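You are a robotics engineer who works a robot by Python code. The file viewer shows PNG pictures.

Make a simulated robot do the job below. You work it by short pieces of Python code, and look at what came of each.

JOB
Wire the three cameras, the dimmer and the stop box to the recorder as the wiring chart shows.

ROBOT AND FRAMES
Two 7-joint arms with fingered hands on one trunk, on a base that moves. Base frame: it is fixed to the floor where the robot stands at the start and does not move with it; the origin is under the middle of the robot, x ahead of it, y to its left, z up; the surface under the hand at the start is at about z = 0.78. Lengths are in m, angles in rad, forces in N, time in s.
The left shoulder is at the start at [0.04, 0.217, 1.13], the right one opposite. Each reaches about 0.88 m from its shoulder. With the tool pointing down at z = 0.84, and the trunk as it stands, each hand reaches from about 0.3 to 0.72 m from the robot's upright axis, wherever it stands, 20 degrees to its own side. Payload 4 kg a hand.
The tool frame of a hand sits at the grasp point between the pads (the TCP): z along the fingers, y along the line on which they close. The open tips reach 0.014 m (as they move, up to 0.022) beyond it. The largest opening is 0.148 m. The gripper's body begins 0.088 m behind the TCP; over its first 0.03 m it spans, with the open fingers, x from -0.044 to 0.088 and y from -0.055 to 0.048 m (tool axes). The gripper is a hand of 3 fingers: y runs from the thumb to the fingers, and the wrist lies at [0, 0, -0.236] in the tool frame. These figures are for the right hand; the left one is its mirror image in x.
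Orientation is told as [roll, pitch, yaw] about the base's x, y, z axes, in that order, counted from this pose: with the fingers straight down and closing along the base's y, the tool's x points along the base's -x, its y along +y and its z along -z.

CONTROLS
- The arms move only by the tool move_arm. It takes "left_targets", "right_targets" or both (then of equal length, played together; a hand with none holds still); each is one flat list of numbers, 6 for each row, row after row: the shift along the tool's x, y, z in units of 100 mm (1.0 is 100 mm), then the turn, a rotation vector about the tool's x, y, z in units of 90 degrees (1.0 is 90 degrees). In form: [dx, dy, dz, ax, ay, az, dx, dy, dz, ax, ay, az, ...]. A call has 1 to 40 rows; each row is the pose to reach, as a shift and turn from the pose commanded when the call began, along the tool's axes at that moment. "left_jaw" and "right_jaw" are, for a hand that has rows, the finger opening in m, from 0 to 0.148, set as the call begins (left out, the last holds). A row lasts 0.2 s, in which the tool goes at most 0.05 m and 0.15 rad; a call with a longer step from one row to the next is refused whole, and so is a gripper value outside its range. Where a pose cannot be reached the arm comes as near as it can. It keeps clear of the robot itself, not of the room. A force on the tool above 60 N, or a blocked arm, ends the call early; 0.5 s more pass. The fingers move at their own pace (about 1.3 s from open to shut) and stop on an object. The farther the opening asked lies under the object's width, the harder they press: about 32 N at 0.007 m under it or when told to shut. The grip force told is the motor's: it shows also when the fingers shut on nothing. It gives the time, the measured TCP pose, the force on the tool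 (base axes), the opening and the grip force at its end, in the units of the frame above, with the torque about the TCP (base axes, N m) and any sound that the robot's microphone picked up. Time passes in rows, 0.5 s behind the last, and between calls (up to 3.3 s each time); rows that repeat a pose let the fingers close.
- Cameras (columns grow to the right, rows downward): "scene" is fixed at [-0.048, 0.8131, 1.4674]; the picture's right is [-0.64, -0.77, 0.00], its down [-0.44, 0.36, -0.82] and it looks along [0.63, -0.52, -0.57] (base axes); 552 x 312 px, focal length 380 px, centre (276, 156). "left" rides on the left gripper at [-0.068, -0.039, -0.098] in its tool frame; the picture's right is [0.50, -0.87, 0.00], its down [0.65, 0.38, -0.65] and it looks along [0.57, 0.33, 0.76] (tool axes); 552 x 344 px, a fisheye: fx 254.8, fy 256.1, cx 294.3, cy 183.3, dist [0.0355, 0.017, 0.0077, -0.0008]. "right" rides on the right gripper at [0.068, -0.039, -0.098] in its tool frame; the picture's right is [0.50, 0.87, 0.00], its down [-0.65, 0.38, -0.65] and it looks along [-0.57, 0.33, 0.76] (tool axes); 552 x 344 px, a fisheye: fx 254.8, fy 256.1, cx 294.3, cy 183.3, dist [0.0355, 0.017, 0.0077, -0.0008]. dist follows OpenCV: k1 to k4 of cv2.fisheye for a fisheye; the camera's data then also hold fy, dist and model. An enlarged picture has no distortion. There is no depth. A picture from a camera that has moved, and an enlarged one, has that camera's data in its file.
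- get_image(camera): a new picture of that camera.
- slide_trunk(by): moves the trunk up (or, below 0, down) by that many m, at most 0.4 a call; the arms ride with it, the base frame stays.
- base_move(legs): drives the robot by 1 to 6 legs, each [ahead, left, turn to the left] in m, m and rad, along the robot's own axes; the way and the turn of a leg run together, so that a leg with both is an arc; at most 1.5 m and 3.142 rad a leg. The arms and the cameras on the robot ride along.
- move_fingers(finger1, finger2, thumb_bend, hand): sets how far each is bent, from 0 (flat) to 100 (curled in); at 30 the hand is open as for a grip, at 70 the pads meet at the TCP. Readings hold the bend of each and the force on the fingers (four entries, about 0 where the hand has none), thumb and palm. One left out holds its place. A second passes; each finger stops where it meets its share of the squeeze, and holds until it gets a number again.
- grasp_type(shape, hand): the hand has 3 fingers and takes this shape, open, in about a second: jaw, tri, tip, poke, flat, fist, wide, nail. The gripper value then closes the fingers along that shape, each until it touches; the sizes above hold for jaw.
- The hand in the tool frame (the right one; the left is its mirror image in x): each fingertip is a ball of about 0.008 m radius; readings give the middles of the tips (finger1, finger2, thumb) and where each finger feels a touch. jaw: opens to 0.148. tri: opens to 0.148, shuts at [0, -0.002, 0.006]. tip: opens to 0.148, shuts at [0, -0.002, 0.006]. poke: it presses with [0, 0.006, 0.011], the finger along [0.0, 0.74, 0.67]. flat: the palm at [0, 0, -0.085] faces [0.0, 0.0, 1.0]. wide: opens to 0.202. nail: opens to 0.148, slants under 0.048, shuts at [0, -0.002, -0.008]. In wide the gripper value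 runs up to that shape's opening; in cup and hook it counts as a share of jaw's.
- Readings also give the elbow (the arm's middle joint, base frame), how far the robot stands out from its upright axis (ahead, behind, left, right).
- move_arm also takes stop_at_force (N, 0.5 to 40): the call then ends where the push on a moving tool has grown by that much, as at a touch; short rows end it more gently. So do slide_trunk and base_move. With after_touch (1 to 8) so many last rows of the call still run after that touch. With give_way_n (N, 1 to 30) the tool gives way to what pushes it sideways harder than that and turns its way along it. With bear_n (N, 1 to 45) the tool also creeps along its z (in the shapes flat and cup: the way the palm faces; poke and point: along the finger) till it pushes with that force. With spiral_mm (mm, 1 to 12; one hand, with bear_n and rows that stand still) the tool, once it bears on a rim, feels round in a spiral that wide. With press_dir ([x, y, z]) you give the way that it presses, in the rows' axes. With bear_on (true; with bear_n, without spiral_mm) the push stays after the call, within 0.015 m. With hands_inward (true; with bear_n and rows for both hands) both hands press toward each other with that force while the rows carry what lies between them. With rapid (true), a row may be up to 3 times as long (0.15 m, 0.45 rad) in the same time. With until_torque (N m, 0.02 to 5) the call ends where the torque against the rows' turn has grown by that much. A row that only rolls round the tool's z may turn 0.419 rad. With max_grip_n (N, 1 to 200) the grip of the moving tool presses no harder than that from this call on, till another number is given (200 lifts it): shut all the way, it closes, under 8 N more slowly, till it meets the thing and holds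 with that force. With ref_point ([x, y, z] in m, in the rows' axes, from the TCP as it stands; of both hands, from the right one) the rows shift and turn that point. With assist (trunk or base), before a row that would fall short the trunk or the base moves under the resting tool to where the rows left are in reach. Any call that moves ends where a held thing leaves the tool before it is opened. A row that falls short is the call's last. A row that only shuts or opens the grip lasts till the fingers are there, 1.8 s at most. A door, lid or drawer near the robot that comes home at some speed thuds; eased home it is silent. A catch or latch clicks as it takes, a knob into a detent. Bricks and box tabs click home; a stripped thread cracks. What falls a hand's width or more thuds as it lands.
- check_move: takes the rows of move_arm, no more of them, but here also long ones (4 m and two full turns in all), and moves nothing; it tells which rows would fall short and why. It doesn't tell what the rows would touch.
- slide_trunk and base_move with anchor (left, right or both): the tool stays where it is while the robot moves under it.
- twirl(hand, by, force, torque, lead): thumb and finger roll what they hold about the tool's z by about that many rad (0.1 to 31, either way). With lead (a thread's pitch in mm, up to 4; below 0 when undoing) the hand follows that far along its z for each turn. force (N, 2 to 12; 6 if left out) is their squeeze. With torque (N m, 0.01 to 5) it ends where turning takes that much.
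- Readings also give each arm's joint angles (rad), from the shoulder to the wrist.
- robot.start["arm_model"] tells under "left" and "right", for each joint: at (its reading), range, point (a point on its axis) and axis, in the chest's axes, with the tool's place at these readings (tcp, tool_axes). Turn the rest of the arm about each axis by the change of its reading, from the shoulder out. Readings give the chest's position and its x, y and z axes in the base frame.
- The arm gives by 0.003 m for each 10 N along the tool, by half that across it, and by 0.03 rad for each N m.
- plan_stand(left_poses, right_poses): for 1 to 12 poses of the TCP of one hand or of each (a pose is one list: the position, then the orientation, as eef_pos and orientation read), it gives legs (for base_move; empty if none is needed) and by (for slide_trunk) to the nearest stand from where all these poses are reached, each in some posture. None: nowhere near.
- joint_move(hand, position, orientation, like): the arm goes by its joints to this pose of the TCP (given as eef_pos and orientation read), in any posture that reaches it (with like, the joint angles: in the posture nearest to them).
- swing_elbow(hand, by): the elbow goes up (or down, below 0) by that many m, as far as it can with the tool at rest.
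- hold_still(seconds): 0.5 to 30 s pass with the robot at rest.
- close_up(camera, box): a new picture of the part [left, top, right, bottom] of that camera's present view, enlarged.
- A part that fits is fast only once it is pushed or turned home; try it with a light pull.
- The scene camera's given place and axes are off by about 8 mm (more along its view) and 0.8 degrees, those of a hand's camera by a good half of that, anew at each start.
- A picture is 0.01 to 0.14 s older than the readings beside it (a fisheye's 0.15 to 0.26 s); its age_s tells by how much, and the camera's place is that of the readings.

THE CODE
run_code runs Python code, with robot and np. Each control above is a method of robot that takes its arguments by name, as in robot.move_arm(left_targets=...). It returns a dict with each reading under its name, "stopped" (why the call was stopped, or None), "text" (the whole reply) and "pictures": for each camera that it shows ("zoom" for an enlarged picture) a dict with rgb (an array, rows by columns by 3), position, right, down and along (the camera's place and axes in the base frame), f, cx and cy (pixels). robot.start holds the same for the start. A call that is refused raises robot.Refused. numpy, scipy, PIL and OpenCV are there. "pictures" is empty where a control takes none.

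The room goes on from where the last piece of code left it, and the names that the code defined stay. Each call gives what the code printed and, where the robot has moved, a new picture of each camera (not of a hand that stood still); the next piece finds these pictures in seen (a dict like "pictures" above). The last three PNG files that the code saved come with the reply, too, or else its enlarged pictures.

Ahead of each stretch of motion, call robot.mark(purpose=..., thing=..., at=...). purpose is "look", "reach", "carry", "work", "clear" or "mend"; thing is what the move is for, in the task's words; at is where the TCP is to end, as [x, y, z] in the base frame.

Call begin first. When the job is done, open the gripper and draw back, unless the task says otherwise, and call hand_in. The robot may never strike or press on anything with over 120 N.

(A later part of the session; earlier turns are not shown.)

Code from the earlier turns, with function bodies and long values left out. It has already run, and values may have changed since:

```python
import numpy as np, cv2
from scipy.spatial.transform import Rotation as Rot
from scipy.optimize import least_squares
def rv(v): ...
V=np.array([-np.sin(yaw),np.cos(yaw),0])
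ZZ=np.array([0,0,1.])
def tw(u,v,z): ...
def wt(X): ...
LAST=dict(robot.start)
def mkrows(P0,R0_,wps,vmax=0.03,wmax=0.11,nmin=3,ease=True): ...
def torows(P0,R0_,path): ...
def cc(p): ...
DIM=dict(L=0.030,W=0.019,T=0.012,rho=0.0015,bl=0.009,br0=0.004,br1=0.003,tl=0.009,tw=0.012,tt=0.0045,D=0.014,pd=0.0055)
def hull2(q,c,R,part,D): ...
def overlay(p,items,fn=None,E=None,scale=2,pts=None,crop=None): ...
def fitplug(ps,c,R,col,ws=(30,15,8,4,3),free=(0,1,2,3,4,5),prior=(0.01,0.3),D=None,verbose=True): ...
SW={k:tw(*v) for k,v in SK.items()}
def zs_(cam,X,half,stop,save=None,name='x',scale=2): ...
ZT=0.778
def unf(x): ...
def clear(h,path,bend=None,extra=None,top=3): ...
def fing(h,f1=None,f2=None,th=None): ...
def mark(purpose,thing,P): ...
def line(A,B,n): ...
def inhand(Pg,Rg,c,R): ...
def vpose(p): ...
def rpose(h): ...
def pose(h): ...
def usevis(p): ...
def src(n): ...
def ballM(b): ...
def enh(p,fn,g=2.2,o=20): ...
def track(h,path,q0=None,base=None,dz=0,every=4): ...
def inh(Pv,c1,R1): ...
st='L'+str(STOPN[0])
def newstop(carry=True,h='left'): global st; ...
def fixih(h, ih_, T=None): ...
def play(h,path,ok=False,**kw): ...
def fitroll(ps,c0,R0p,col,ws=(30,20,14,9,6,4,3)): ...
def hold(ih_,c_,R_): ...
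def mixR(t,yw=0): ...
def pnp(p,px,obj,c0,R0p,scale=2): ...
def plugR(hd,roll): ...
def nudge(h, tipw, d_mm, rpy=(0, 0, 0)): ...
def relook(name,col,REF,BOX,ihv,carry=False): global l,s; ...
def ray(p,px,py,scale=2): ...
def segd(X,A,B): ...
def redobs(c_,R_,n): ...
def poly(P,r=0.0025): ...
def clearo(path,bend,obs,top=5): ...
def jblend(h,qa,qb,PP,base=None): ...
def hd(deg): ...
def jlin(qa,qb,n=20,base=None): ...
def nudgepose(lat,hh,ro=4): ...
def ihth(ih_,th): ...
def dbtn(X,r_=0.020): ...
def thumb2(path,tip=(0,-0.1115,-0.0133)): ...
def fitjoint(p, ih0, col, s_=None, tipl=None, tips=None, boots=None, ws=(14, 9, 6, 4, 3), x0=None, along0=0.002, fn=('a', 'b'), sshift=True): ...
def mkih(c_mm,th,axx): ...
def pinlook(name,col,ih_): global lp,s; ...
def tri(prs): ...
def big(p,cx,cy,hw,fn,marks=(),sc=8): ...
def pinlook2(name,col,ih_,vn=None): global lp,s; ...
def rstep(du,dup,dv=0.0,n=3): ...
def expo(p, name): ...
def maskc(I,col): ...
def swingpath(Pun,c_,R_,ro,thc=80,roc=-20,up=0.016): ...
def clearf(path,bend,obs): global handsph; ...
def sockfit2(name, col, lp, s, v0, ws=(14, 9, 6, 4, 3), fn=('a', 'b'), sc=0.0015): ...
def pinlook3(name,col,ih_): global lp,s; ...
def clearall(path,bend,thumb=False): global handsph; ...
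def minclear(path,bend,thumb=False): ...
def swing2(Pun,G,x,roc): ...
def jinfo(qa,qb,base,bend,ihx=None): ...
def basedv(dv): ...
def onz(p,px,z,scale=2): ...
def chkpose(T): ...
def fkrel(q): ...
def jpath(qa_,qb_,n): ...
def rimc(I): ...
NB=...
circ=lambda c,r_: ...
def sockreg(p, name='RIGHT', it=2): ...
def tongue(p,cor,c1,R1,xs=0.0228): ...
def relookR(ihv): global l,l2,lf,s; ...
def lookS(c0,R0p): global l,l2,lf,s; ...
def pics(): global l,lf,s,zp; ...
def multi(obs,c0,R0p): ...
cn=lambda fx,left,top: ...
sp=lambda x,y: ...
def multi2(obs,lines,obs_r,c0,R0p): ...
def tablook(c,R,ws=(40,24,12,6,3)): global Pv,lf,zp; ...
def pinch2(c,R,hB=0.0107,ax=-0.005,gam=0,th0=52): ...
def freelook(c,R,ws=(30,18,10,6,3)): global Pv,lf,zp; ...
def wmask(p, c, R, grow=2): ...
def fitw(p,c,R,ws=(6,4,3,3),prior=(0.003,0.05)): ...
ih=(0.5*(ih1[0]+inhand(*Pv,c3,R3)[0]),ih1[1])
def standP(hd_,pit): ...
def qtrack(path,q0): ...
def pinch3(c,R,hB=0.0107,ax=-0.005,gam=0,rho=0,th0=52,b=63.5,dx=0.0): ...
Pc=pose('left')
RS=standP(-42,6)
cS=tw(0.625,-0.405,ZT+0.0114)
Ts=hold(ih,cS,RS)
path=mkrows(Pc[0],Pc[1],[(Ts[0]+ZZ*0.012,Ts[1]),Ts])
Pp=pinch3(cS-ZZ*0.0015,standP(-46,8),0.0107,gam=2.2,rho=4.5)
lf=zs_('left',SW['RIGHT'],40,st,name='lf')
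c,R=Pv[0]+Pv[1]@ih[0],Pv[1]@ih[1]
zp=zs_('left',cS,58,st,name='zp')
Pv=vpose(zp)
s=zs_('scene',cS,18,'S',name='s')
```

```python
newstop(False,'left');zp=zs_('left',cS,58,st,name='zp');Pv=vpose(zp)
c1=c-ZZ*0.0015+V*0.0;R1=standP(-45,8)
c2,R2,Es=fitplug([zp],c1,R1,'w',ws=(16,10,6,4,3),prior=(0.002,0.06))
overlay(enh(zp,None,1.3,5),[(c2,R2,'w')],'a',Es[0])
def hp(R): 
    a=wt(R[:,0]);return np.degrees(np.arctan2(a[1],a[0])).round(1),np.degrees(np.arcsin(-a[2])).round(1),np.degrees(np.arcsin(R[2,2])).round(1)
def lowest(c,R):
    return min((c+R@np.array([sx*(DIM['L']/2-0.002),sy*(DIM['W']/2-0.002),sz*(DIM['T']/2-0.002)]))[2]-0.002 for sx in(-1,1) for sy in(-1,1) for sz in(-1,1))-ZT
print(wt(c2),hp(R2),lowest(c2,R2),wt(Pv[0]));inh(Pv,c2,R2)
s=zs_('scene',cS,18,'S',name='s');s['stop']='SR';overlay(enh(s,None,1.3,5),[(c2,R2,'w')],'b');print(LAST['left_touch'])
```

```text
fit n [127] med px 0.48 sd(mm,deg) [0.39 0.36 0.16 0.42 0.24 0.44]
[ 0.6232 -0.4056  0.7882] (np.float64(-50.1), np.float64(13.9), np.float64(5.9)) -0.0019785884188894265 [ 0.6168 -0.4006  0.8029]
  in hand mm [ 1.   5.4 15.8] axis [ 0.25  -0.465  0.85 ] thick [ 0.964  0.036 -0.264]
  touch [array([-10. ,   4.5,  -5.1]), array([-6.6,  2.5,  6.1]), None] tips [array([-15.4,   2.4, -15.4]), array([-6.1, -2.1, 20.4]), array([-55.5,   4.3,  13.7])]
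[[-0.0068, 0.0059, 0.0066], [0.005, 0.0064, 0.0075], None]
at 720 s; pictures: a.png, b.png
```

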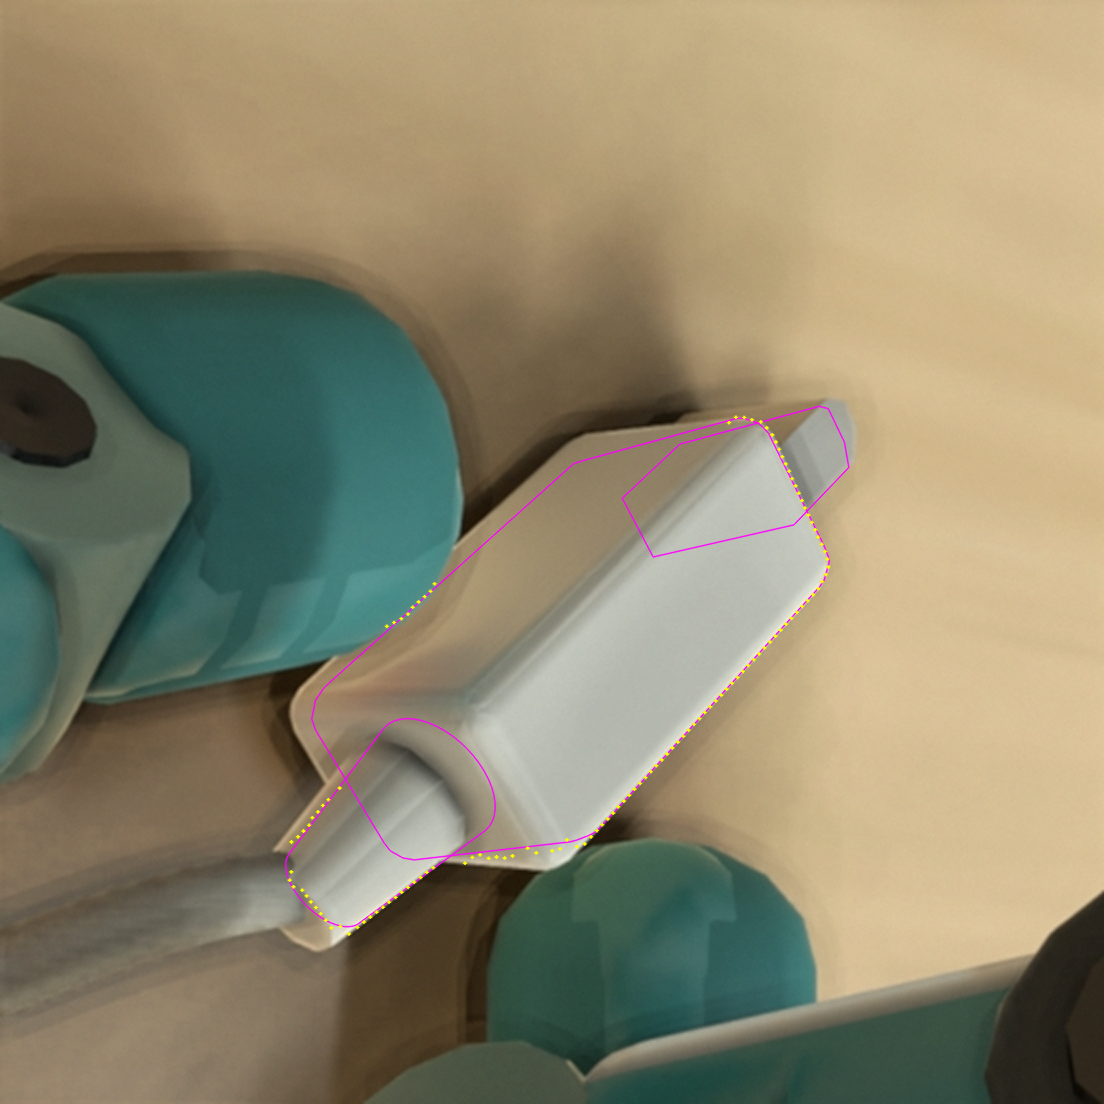

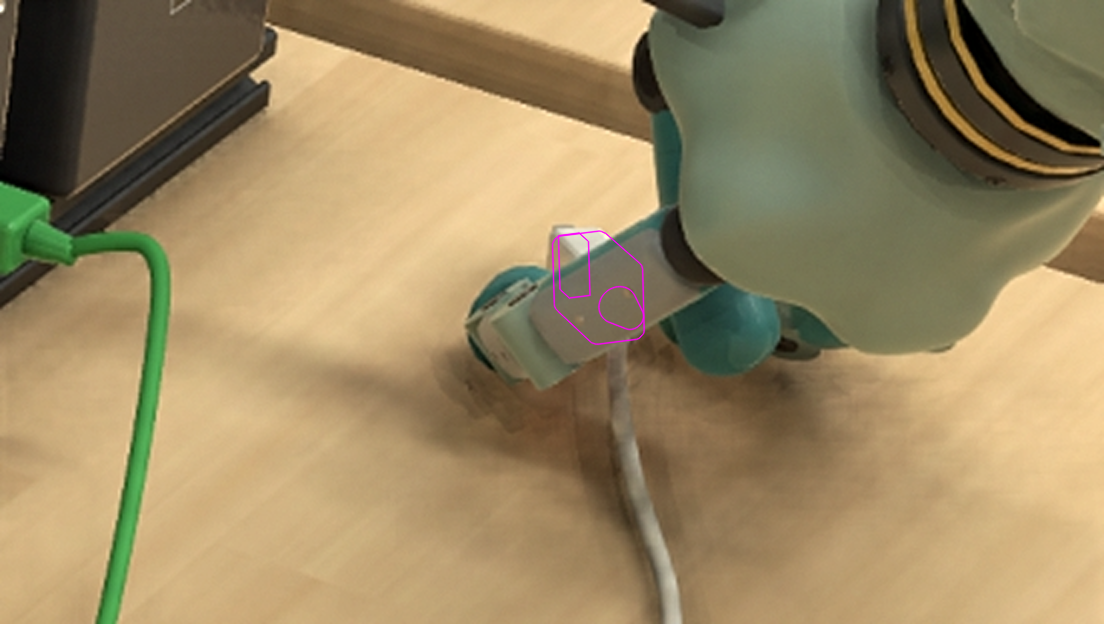

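```python
def standfit(p,px_pts,x0):
    # x: du,dv (mm), heading, pitch, dz ; silhouette points -> distance to hull
    q=cc(p);pts=(np.array(px_pts,float)+0.5)/2-0.5
    def un(x):
        R_=standP(x[2],x[3]);c_=tw(0.625+x[0]*1e-3,-0.405+x[1]*1e-3,0.79);c_[2]-=lowest(c_,R_)-x[4]*1e-3;return c_,R_
    def f(x):
        c_,R_=un(x);H=hull2(q,c_,R_,'box',DIM).astype(np.float32)
        return np.r_[[cv2.pointPolygonTest(H,(float(a),float(b)),True) for a,b in pts],x[4]*1.5]
    r_=least_squares(f,x0,diff_step=None,x_scale=[1,1,2,2,1],jac='3-point',method='trf');print(r_.x.round(2),r_.fun.round(1));return un(r_.x)
pp=[(600,433),(680,423),(755,419),(790,480),(825,555),(760,652),(660,762),(580,848),(520,868),(470,863),(310,750),(291,710),(320,668),(480,523),(560,446)]
import scipy.optimize as so
def standfit(p,px_pts,x0):
    q=cc(p);pts=(np.array(px_pts,float)+0.5)/2-0.5
    def un(x):
        R_=standP(x[2],x[3]);c_=tw(0.625+x[0]*1e-3,-0.405+x[1]*1e-3,0.79);c_[2]-=lowest(c_,R_)-x[4]*1e-3;return c_,R_
    def sd(H,P):
        A=H;Bq=np.roll(H,-1,0);E=Bq-A;n=np.stack([E[:,1],-E[:,0]],1);L=np.linalg.norm(n,axis=1);k=L>1e-6;n=n[k]/L[k,None];A=A[k]
        if np.mean(((H.mean(0)-A)*n).sum(1))>0: n=-n
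        return (((P[:,None,:]-A[None])*n[None]).sum(2)).max(1)
    def f(x):
        c_,R_=un(x);H=np.array(hull2(q,c_,R_,'box',DIM),float).reshape(-1,2)
        return np.r_[sd(H,pts),x[4]*1.5]
    r_=least_squares(f,np.array(x0,float),diff_step=1e-3,x_scale=[1,1,2,2,1]);print(r_.x.round(2),r_.fun.round(1));return un(r_.x)
c2,R2=standfit(zp,pp,[-1,-1,-43,5,0.5])
overlay(enh(zp,None,1.3,5),[(c2,R2,'w')],'a');overlay(enh(s,None,1.3,5),[(c2,R2,'w')],'b');inh(Pv,c2,R2);print(wt(c2))
```

```text
[ -1.99   1.36 -46.94   9.53   0.64] [-0.1  0.3  0.4 -1.   0.2  0.8  0.7 -0.1  1.   0.3 -1.6  0.4  1.  -0.2  0.8  1. ]
  in hand mm [-0.5  5.3 14. ] axis [ 0.197 -0.536  0.821] thick [ 0.98   0.092 -0.175]
  touch [array([-7.6,  3.6, -4.8]), array([-4.8,  2.5,  6.6]), None] tips [array([-12.7,   0.9, -15.2]), array([-5.4, -0.8, 21.3]), array([-53.7,   8.7,  11.5])]
[ 0.623  -0.4036  0.7896]
at 720 s; pictures: a.png, b.png
```

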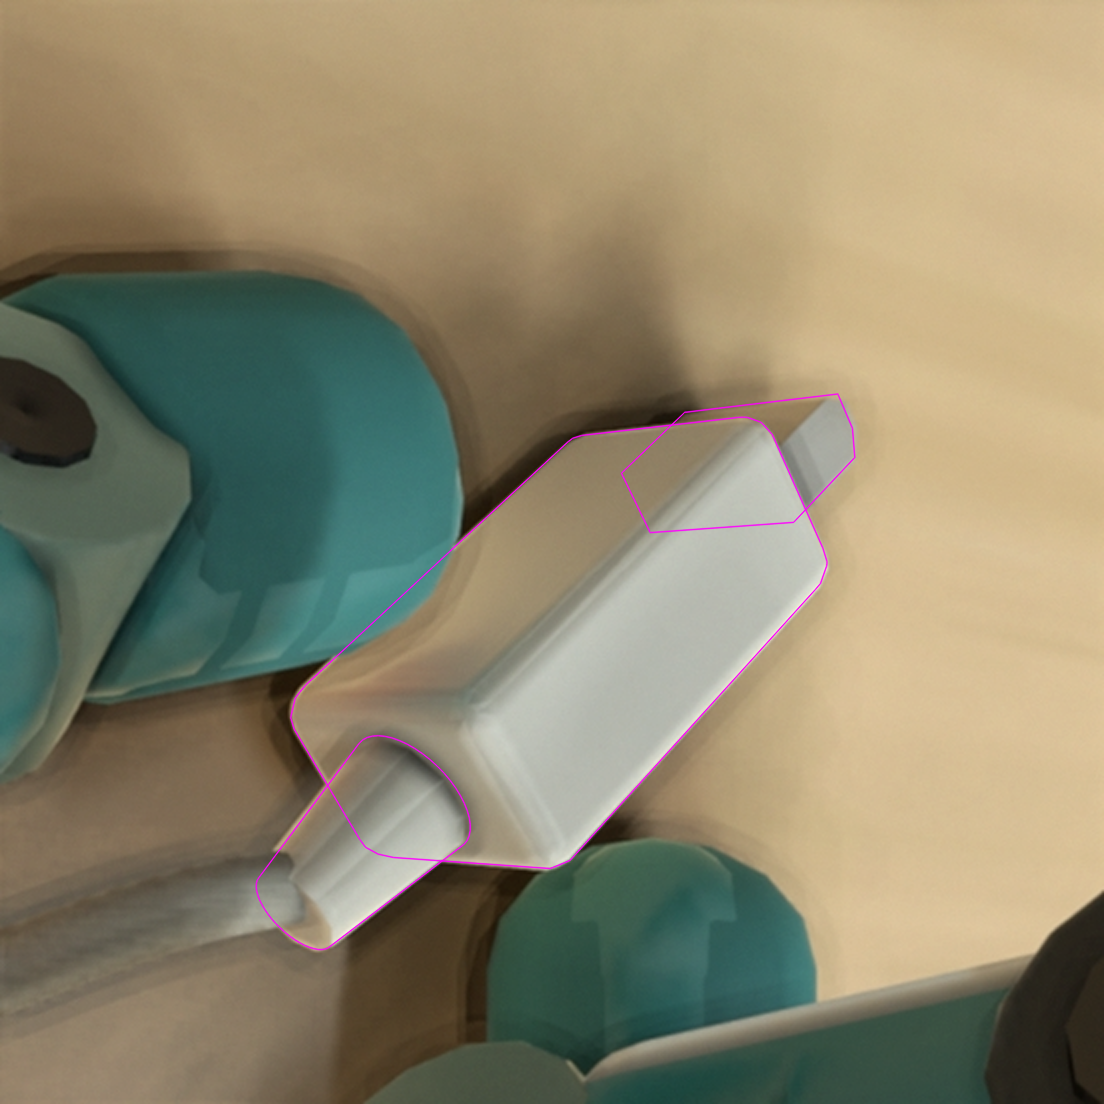

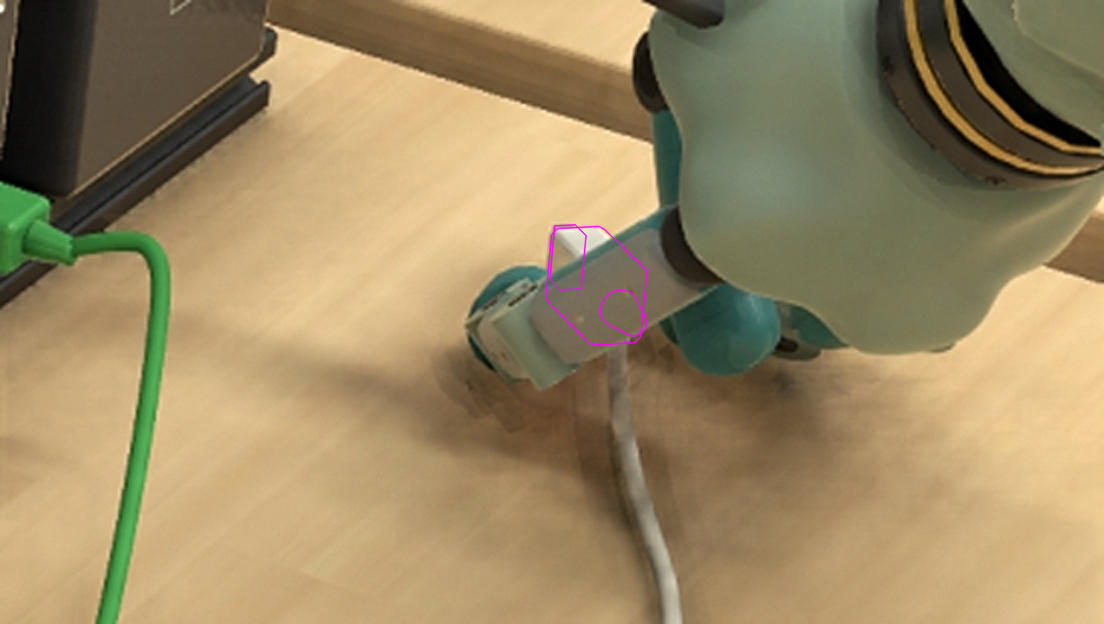

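```python
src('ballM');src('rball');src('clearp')
usevis(zp);Pc=pose('left')
for gam,rho,hB in [(2.2,4.5,0.0107),(3.5,3.2,0.0107),(4.5,2.2,0.0107),(3.5,3.2,0.0115)]:
    Pp=pinch3(c2,R2,hB,gam=gam,rho=rho);i2=inhand(*Pp,c2,R2)
    print(gam,rho,'centre',(i2[0]*1000).round(1),'thick',i2[1][:,2].round(3),'ball on plug',(i2[1].T@(ballM(67)-i2[0])*1000).round(1))
    pth=line(Pc,Pp,4);q2,m2,e2=qtrack(pth,LAST['left_joint angles']);print('   ',None if q2 is None else (q2.round(2),round(m2,2)));clear('left',pth,[63.5,63.5,100],extra=NB,top=3)
```

```text
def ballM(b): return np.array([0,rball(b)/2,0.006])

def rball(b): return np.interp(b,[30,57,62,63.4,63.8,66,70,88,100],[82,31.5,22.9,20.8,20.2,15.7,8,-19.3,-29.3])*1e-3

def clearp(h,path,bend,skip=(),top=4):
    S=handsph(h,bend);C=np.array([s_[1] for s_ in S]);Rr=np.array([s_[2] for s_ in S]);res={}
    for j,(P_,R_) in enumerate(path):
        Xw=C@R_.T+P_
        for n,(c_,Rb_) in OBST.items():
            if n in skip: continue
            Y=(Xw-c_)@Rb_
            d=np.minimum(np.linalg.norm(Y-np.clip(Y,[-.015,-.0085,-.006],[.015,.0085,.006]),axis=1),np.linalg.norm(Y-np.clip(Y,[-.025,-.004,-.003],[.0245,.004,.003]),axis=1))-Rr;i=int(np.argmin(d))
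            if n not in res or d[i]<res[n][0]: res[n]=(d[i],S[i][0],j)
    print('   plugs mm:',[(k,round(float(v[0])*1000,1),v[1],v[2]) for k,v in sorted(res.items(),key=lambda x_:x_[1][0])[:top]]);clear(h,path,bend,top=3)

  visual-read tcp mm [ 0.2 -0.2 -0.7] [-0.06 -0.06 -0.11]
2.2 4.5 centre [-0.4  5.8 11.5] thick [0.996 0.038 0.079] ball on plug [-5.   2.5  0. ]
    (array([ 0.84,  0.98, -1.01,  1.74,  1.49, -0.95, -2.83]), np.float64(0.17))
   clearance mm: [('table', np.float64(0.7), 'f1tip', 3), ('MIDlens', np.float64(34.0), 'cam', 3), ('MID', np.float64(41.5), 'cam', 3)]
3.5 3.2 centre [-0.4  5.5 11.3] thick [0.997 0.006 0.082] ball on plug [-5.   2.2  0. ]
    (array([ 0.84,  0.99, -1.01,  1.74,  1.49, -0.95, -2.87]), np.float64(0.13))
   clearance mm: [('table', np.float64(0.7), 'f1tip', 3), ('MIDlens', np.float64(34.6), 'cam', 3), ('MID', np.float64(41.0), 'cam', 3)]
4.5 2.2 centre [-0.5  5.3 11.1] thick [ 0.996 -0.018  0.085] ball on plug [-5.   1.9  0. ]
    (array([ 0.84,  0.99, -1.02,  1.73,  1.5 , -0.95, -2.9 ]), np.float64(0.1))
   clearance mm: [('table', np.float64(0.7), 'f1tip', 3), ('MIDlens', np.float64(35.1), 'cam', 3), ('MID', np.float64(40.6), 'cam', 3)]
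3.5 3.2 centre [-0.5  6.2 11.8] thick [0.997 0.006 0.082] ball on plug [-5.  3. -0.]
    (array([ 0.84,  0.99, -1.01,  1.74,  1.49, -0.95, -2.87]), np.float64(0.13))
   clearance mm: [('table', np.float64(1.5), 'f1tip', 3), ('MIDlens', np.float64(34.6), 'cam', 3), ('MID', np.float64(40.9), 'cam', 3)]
at 720 s; pictures: none, as the robot has not moved
```

```python
Pp=pinch3(c2,R2,0.0110,gam=3.5,rho=3.2);pth=line(Pc,Pp,4)
mark('reach','white plug',Pp[0]);r=play('left',pth+[Pp])
newstop(False,'left');zp=zs_('left',c2,58,st,name='zp');Pv=vpose(zp)
overlay(enh(zp,None,1.3,5),[(c2,R2,'w')],'a');print(wt(Pv[0]),wt(Pp[0]),wt(rpose('left')[0]),LAST['left_touch'],LAST['left_finger forces'])
```

```text
t 722.0 stopped None | uvz [ 0.6232 -0.401   0.8021] F(uvz) [0.9 0.2 0.6] T [-0.05  0.   -0.01] w 0.0361 gf 0.1
   q [0.876, 1.007, -1.052, 1.747, 1.503, -0.932, -2.869] elb [ 0.329 -0.074  0.992] bend [63.0, 63.0, 100.0] ff [0.1, 0.1, 0.0, 0.0, 0.1, 0.1] tips [[-0.0179, 0.0099, 0.0057], [0.0193, 0.0108, 0.0062], [0.0, 0.0278, -0.0369]]
   > left joints allow a turn about the tool's z of: [0.0, -5.76]
   err mm(uvz) [ 2.3 -0.5 -0.6] deg [-0.07 -0.04 -0.15] rows 5
[ 0.6244 -0.4009  0.8014] [ 0.621  -0.4007  0.8019] [ 0.6232 -0.401   0.8021] [[-0.0068, 0.0059, 0.0066], [0.005, 0.0064, 0.0075], None] [0.1, 0.1, 0.0, 0.0, 0.1, 0.1]
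at 722 s; pictures: scene, left, a.png
```

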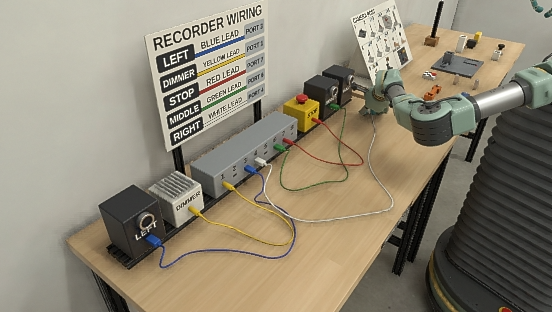

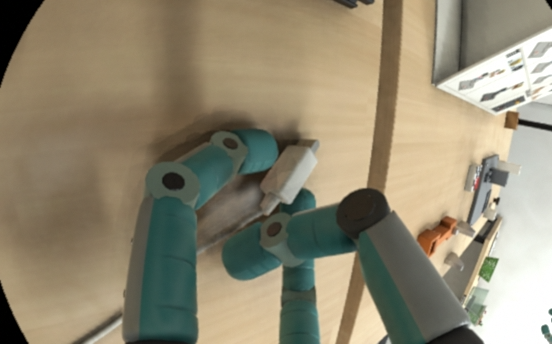

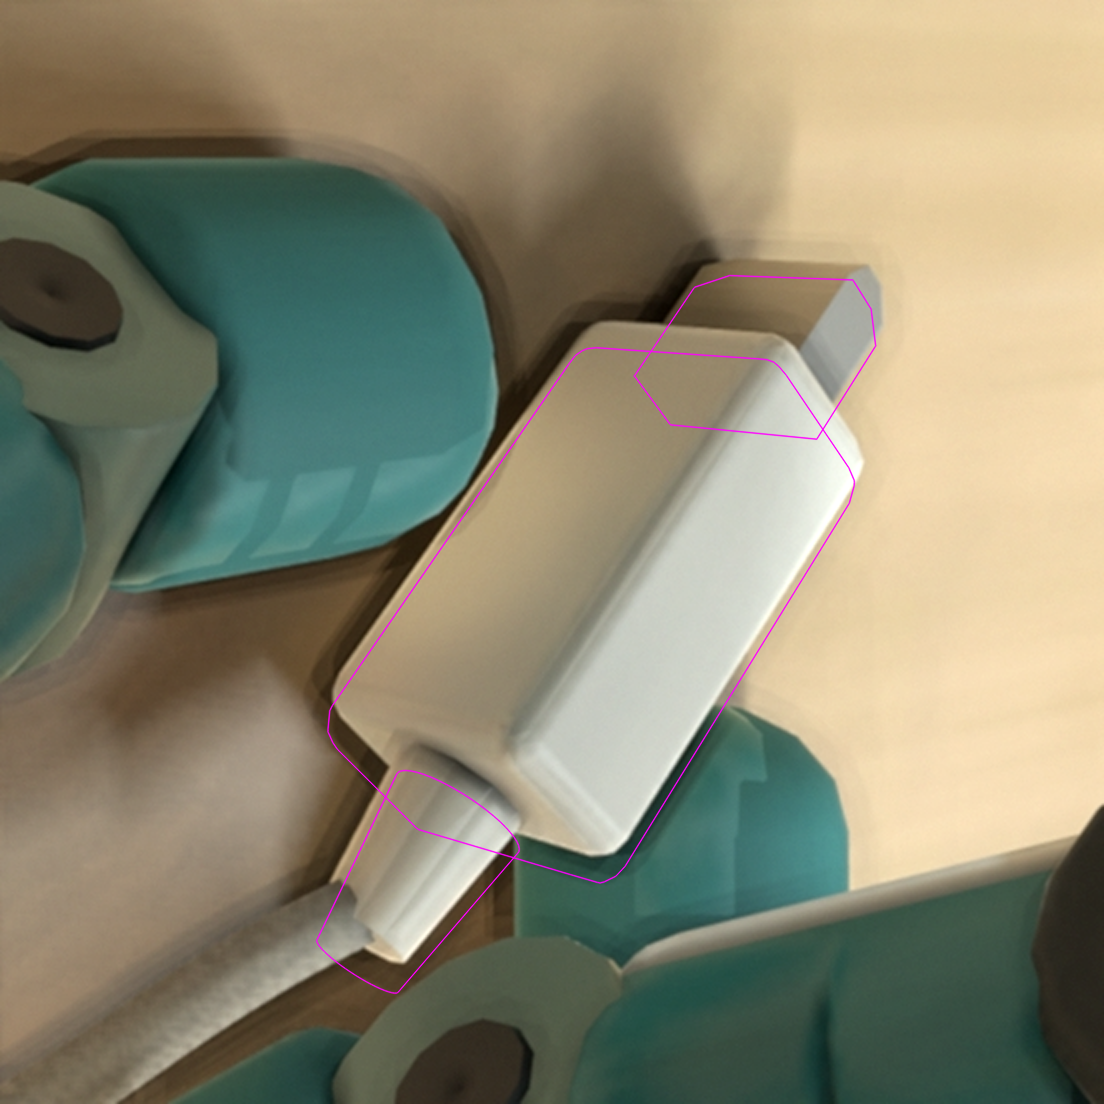

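```python
def sdist(H,P):
    A=H;Bq=np.roll(H,-1,0);E=Bq-A;n=np.stack([E[:,1],-E[:,0]],1);L=np.linalg.norm(n,axis=1);k=L>1e-6;n=n[k]/L[k,None];A=A[k]
    if np.mean(((H.mean(0)-A)*n).sum(1))>0: n=-n
    return (((P[:,None,:]-A[None])*n[None]).sum(2)).max(1)
def silfit(p,pb,c0,R00,pboot=(),prior=(0.002,0.03)):
    q=cc(p);f2=lambda a:(np.array(a,float).reshape(-1,2)+0.5)/2-0.5;pb=f2(pb);pboot=f2(pboot)
    un=lambda x:(c0+x[:3]*1e-3,R00@rv(x[3:]*0.03))
    def f(x):
        c_,R_=un(x);o=[sdist(np.array(hull2(q,c_,R_,'box',DIM),float).reshape(-1,2),pb)]
        if len(pboot): o.append(sdist(np.array(hull2(q,c_,R_,'boot',DIM),float).reshape(-1,2),pboot))
        return np.r_[np.concatenate(o),x[:3]*1e-3/prior[0],x[3:]*0.03/prior[1]]
    def jac(x):
        f0=f(x);return np.stack([(f(x+np.eye(6)[i]*0.02)-f(x-np.eye(6)[i]*0.02))/0.04 for i in range(6)],1)
    r_=least_squares(f,np.zeros(6),jac=jac);print('  silfit',r_.x.round(2),'res',np.abs(r_.fun[:-6]).max().round(1));return un(r_.x)
pb=[(615,321),(700,327),(770,334),(820,385),(858,445),(800,569),(720,703),(640,832),(590,855),(530,838),(375,752),(334,695),(345,665),(450,518),(520,421),(570,349)]
c3,R3=silfit(zp,pb,c2,R2,pboot=[(375,788),(342,868),(470,884),(420,941),(400,962)])
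overlay(enh(zp,None,1.3,5),[(c3,R3,'w')],'a');i3=inh(Pv,c3,R3);print('ball on plug',(i3[1].T@(ballM(67)-i3[0])*1000).round(1),wt(c3),hp(R3))
```

```text
silfit [ 1.58  0.22  0.41  0.41 -0.12  0.5 ] res 2.2
  in hand mm [ 1.   6.  10.1] axis [-0.057 -0.63   0.775] thick [0.996 0.019 0.089]
  touch [array([-2.2,  1.7, -8. ]), array([-2.5,  1.6,  3.8]), None] tips [array([ -4.8,  -1.6, -19.1]), array([-7.1, -0. , 18. ]), array([-50.1,  12.4,  -4.7])]
ball on plug [-3.7  1.8 -1.3] [ 0.6246 -0.4038  0.79  ] (np.float64(-47.1), np.float64(8.7), np.float64(-0.7))
at 722 s; pictures: a.png
```

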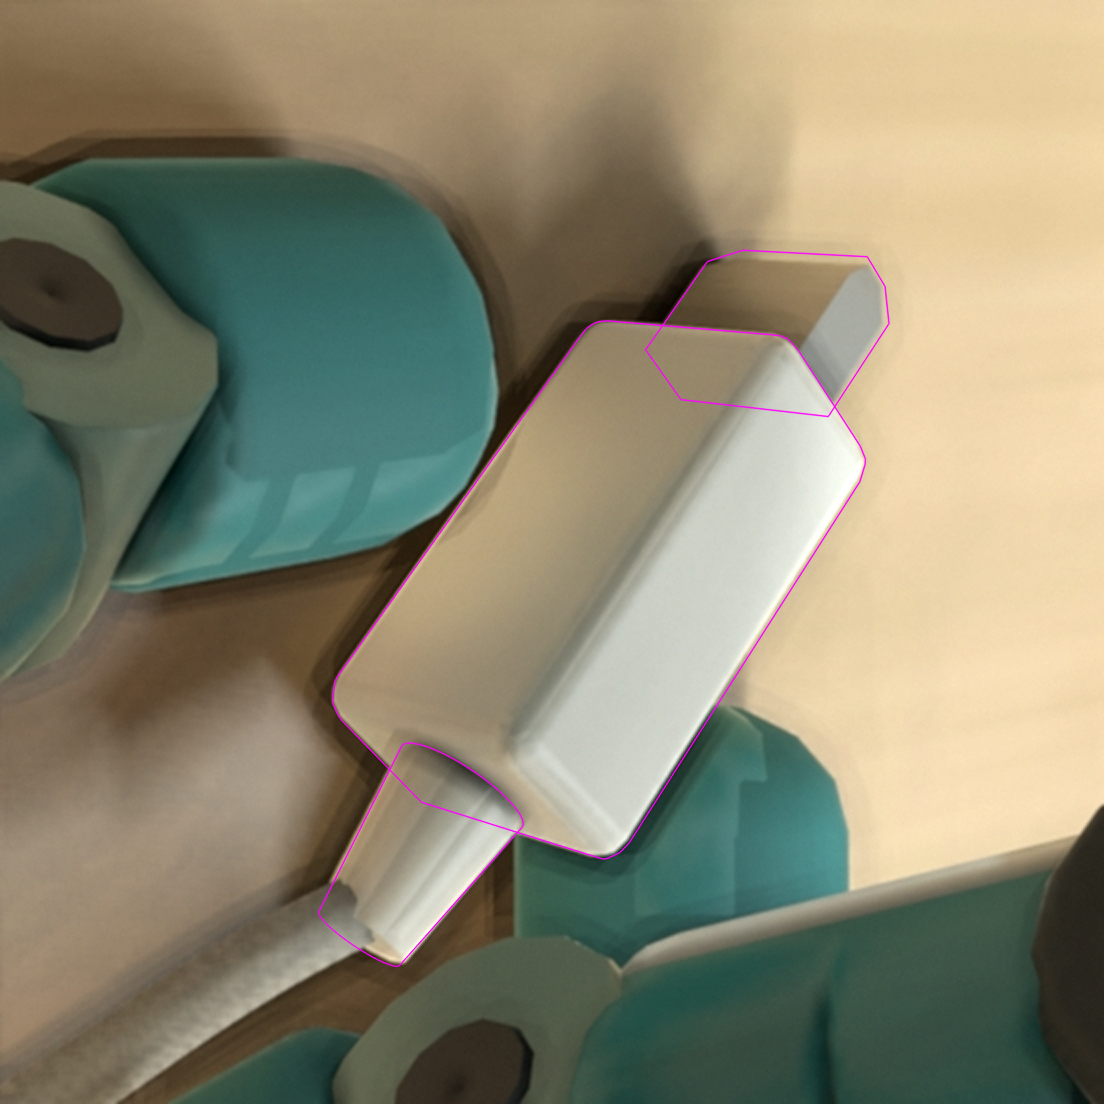

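```python
P0,R0_=pose('left');d=Pv[1][:,0]*0.0016-R3[:,0]*0.0012;d[2]=0.0001;print(wt(d)*1000)
A=(P0+d,R0_);mark('reach','white plug',A[0]);r=play('left',line((P0,R0_),A,1)+[A])
newstop(False,'left');zp=zs_('left',c3,58,st,name='zp');Pv=vpose(zp)
overlay(enh(zp,None,1.3,5),[(c3,R3,'w')],'a');i3=inh(Pv,c3,R3)
```

```text
[-2.0274 -0.1592  0.1   ]
t 722.7 stopped None | uvz [ 0.6215 -0.401   0.8029] F(uvz) [-0.2  0.  -0.8] T [ 0.03  0.02 -0.01] w 0.0361 gf 0.1
   q [0.873, 1.011, -1.052, 1.759, 1.494, -0.932, -2.857] elb [ 0.33  -0.073  0.996] bend [63.0, 63.0, 100.0] ff [0.0, 0.0, 0.0, 0.0, 0.1, 0.0] tips [[-0.0179, 0.0099, 0.0057], [0.0193, 0.0108, 0.0062], [0.0, 0.0278, -0.0369]]
   > left joints allow a turn about the tool's z of: [0.0, -5.76]
   err mm(uvz) [0.4 0.1 0.7] deg [-0.11 -0.12 -0.05] rows 2
  in hand mm [-1.3  4.2 12.5] axis [-0.056 -0.631  0.774] thick [0.996 0.018 0.087]
  touch [array([-5.4,  2. , -6. ]), array([-5.6,  1.9,  5.9]), None] tips [array([ -8. ,  -1.3, -17. ]), array([-10.2,   0.3,  20.1]), array([-53.2,  12.8,  -2.6])]
at 723 s; pictures: scene, a.png
```

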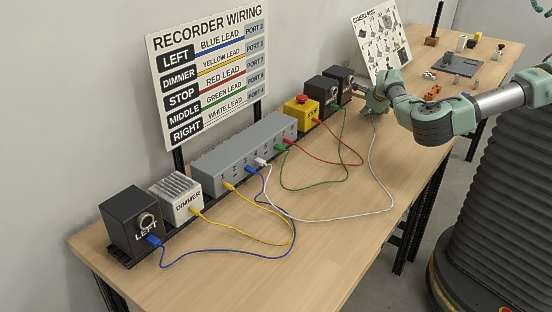

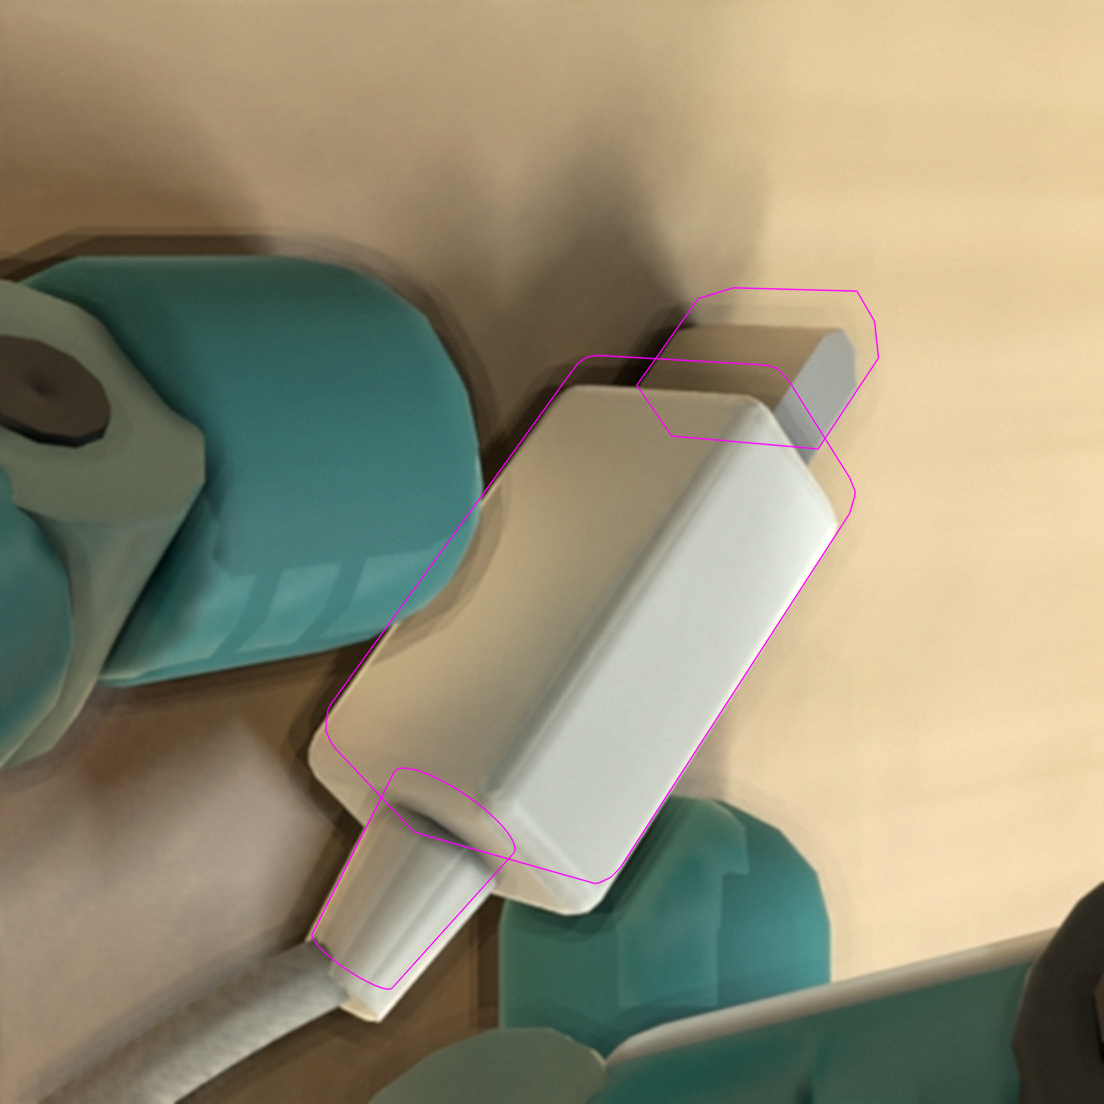

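```python
pb=[(590,384),(680,390),(745,395),(795,443),(833,515),(775,625),(695,758),(612,887),(565,914),(505,897),(350,814),(310,762),(320,730),(385,632),(500,473),(550,403)]
c4,R4=silfit(zp,pb,c3,R3,pboot=[(355,845),(315,928),(450,943),(400,997),(376,1021)],prior=(0.002,0.02))
i3=inh(Pv,c4,R4);print('ball on plug',(i3[1].T@(ballM(67)-i3[0])*1000).round(1),wt(c4),hp(R4));overlay(enh(zp,None,1.3,5),[(c4,R4,'w')],'a')
```

```text
silfit [-1.92  0.84  0.13  0.07  0.31 -0.06] res 1.8
  in hand mm [-0.8  5.6 11.1] axis [-0.065 -0.629  0.774] thick [0.995 0.014 0.096]
  touch [array([-3.2,  2.2, -6.4]), array([-3.6,  2.1,  5.5]), None] tips [array([ -5.7,  -1.1, -17.4]), array([-8.4,  0.5, 19.7]), array([-51.2,  12.9,  -3.4])]
ball on plug [-4.8  2.3  0.4] [ 0.6229 -0.4025  0.7901] (np.float64(-46.6), np.float64(8.8), np.float64(-0.9))
at 723 s; pictures: a.png
```

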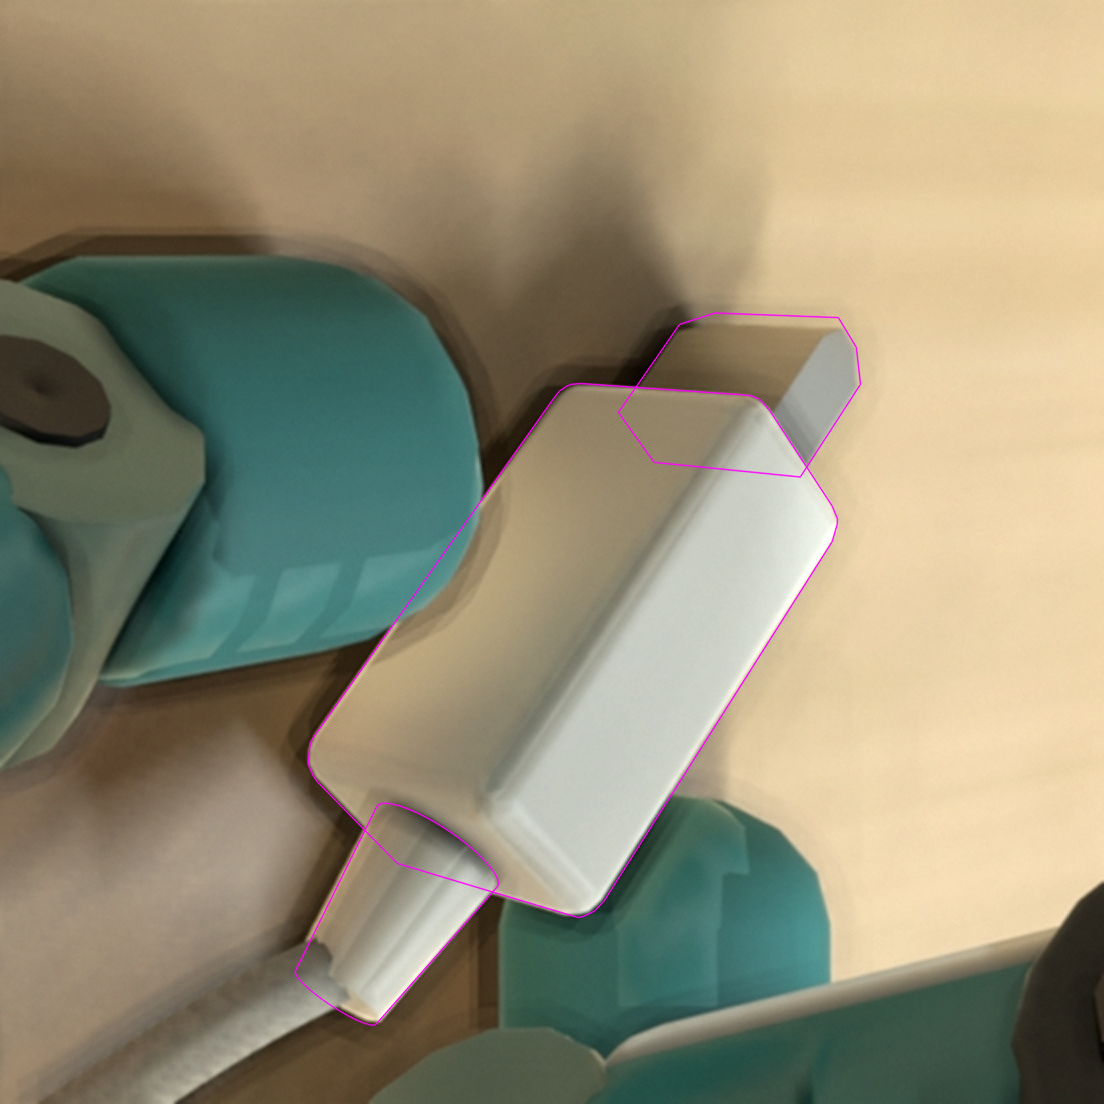

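```python
r=fing('left',69.5,69.5)
newstop(False,'left');zp=zs_('left',c4,58,st,name='zp');Pv=vpose(zp)
c5,R5=Pv[0]+Pv[1]@i3[0],Pv[1]@i3[1]
overlay(enh(zp,None,1.3,5),[(c5,R5,'w')],'a');print(LAST['left_touch'])
```

```text
t 723.9 stopped None | uvz [ 0.6217 -0.4008  0.8028] F(uvz) [-0.1  0.1  0.3] T [ 0.01 -0.03  0.01] w 0.0375 gf 11.4
   q [0.873, 1.012, -1.052, 1.759, 1.494, -0.93, -2.859] elb [ 0.33  -0.073  0.996] bend [67.0, 68.0, 100.0] ff [11.4, 11.5, 0.0, 0.1, 0.0, 0.1] tips [[-0.0121, 0.0045, 0.0077], [0.0114, 0.0051, 0.0078], [0.0, 0.0278, -0.0369]]
[[-0.0073, 0.0052, 0.0071], [0.0047, 0.0047, 0.0075], None]
at 724 s; pictures: scene, a.png
```

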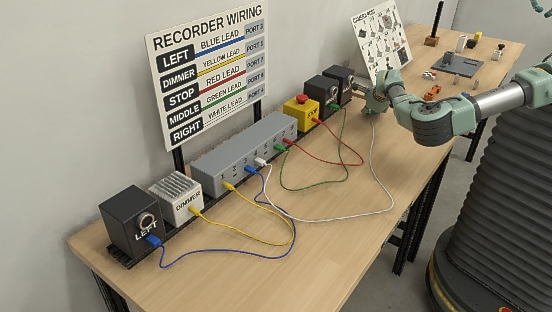

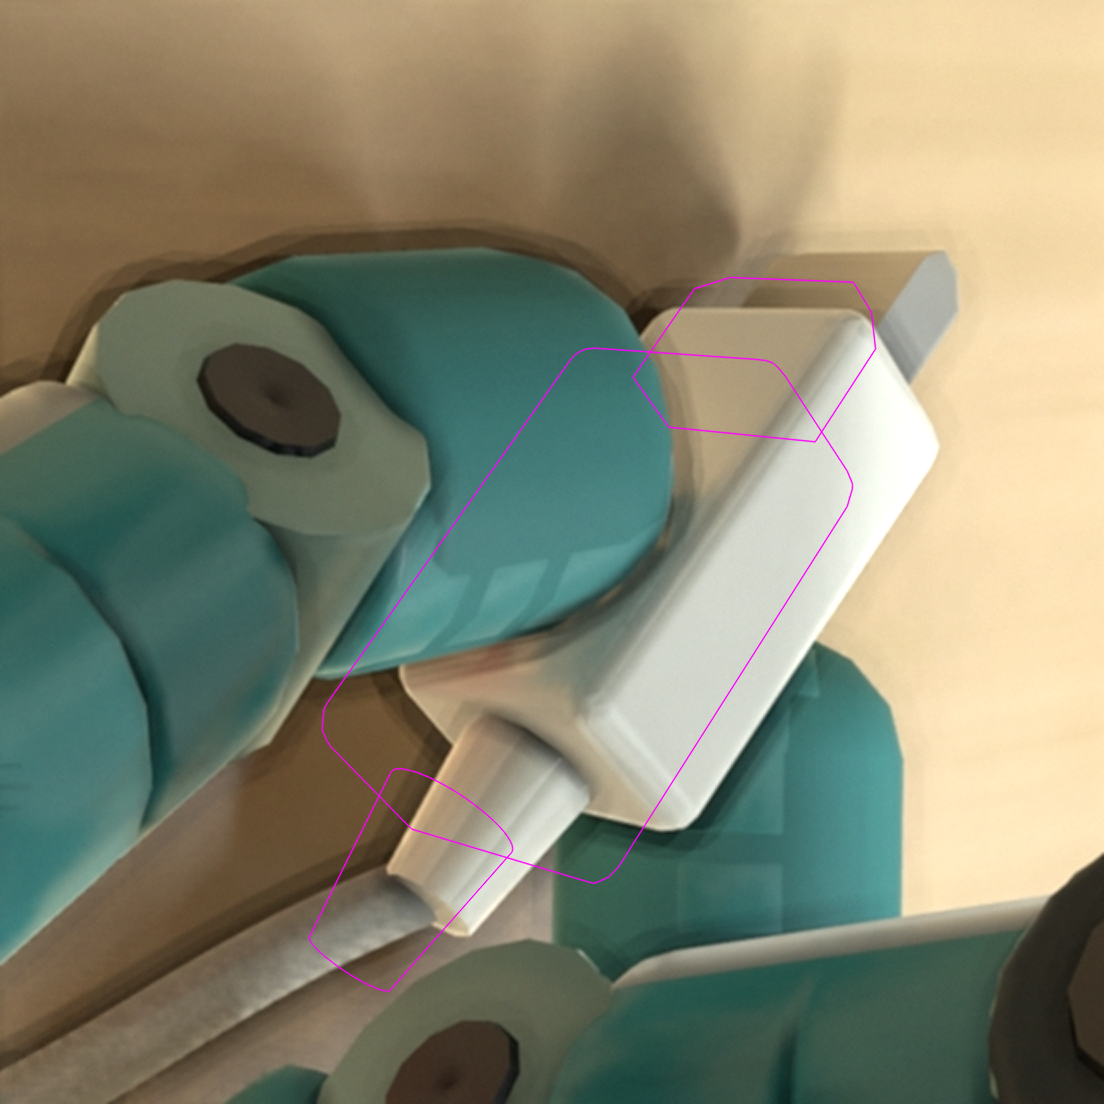

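```python
newstop(False,'left');zp=zs_('left',c4,58,st,name='zp');Pv=vpose(zp)
c5,R5=Pv[0]+Pv[1]@(i3[0]+np.array([-0.0005,-0.004,0.002])),Pv[1]@i3[1]
overlay(enh(zp,None,1.3,5),[(c5,R5,'w')],'a');print(LAST['left_touch'],LAST['left_fingertips'],LAST['left_finger forces'])
```

```text
[[-0.0073, 0.0052, 0.0071], [0.0047, 0.0047, 0.0075], None] [[-0.0121, 0.0045, 0.0077], [0.0114, 0.0051, 0.0078], [0.0, 0.0278, -0.0369]] [11.4, 11.5, 0.0, 0.1, 0.0, 0.1]
at 724 s; pictures: a.png
```

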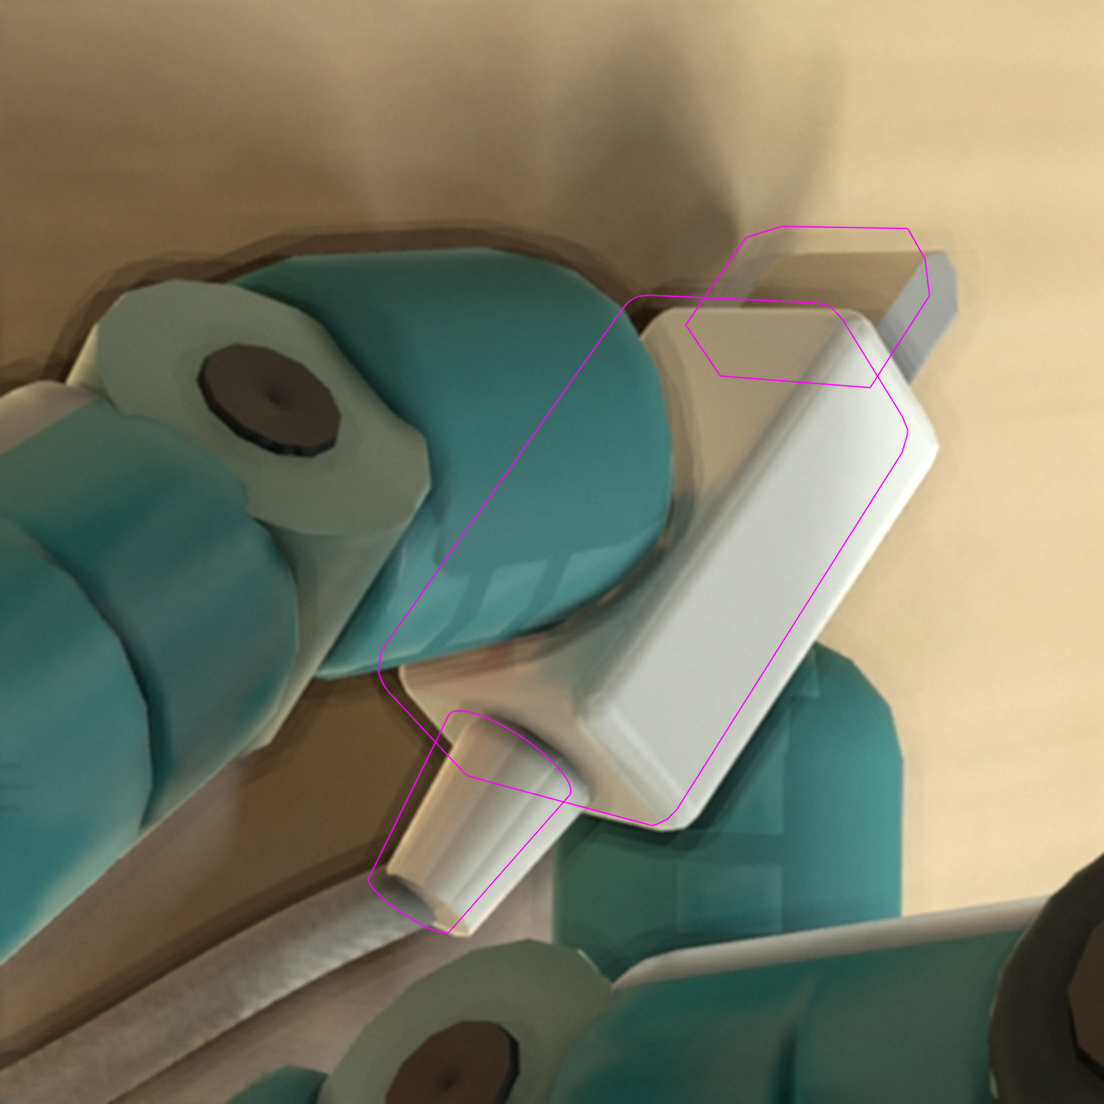

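```python
pb=[(680,309),(760,309),(845,310),(895,367),(935,437),(875,550),(800,667),(705,808),(665,830),(600,816),(435,725),(402,685),(648,328)]
c6,R6=silfit(zp,pb,c5,R5,pboot=[(435,781),(397,857),(545,853),(490,911),(466,936)],prior=(0.002,0.05))
ih=inh(Pv,c6,R6);ih=fixih('left',ih);c6,R6=Pv[0]+Pv[1]@ih[0],Pv[1]@ih[1]
c7,R7=silfit(zp,pb,c6,R6,pboot=[(435,781),(397,857),(545,853),(490,911),(466,936)],prior=(0.0003,0.05));ih=inh(Pv,c7,R7)
print(wt(c7),hp(R7),lowest(c7,R7));overlay(enh(zp,None,1.3,5),[(c7,R7,'w')],'a')
```

```text
silfit [-0.05 -0.24  2.15 -1.18 -1.37 -0.24] res 0.8
  in hand mm [-1.   0.1 11.6] axis [-0.025 -0.623  0.782] thick [0.999 0.012 0.041]
  touch [array([-6.5, -1.4, -6.4]), array([-6.2, -0.8,  5.6]), None] tips [array([ -5.5,  -1.4, -11.2]), array([-6.4, -1.1, 12.3]), array([-55.2,   8.6,  -0.7])]
  slide -0.8 mm
  silfit [-0.01 -0.16 -0.18  0.02 -0.31 -0.37] res 1.1
  in hand mm [-1.3 -0.  11.2] axis [-0.016 -0.614  0.789] thick [0.999 0.018 0.034]
  touch [array([-6.3, -1.8, -6.1]), array([-5.9, -1.3,  5.9]), None] tips [array([ -5.3,  -1.8, -10.9]), array([-6. , -1.5, 12.6]), array([-55. ,   7.6,   0.1])]
[ 0.6263 -0.4052  0.7937] (np.float64(-49.5), np.float64(9.8), np.float64(1.6)) 0.004560127706290884
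at 724 s; pictures: a.png
```

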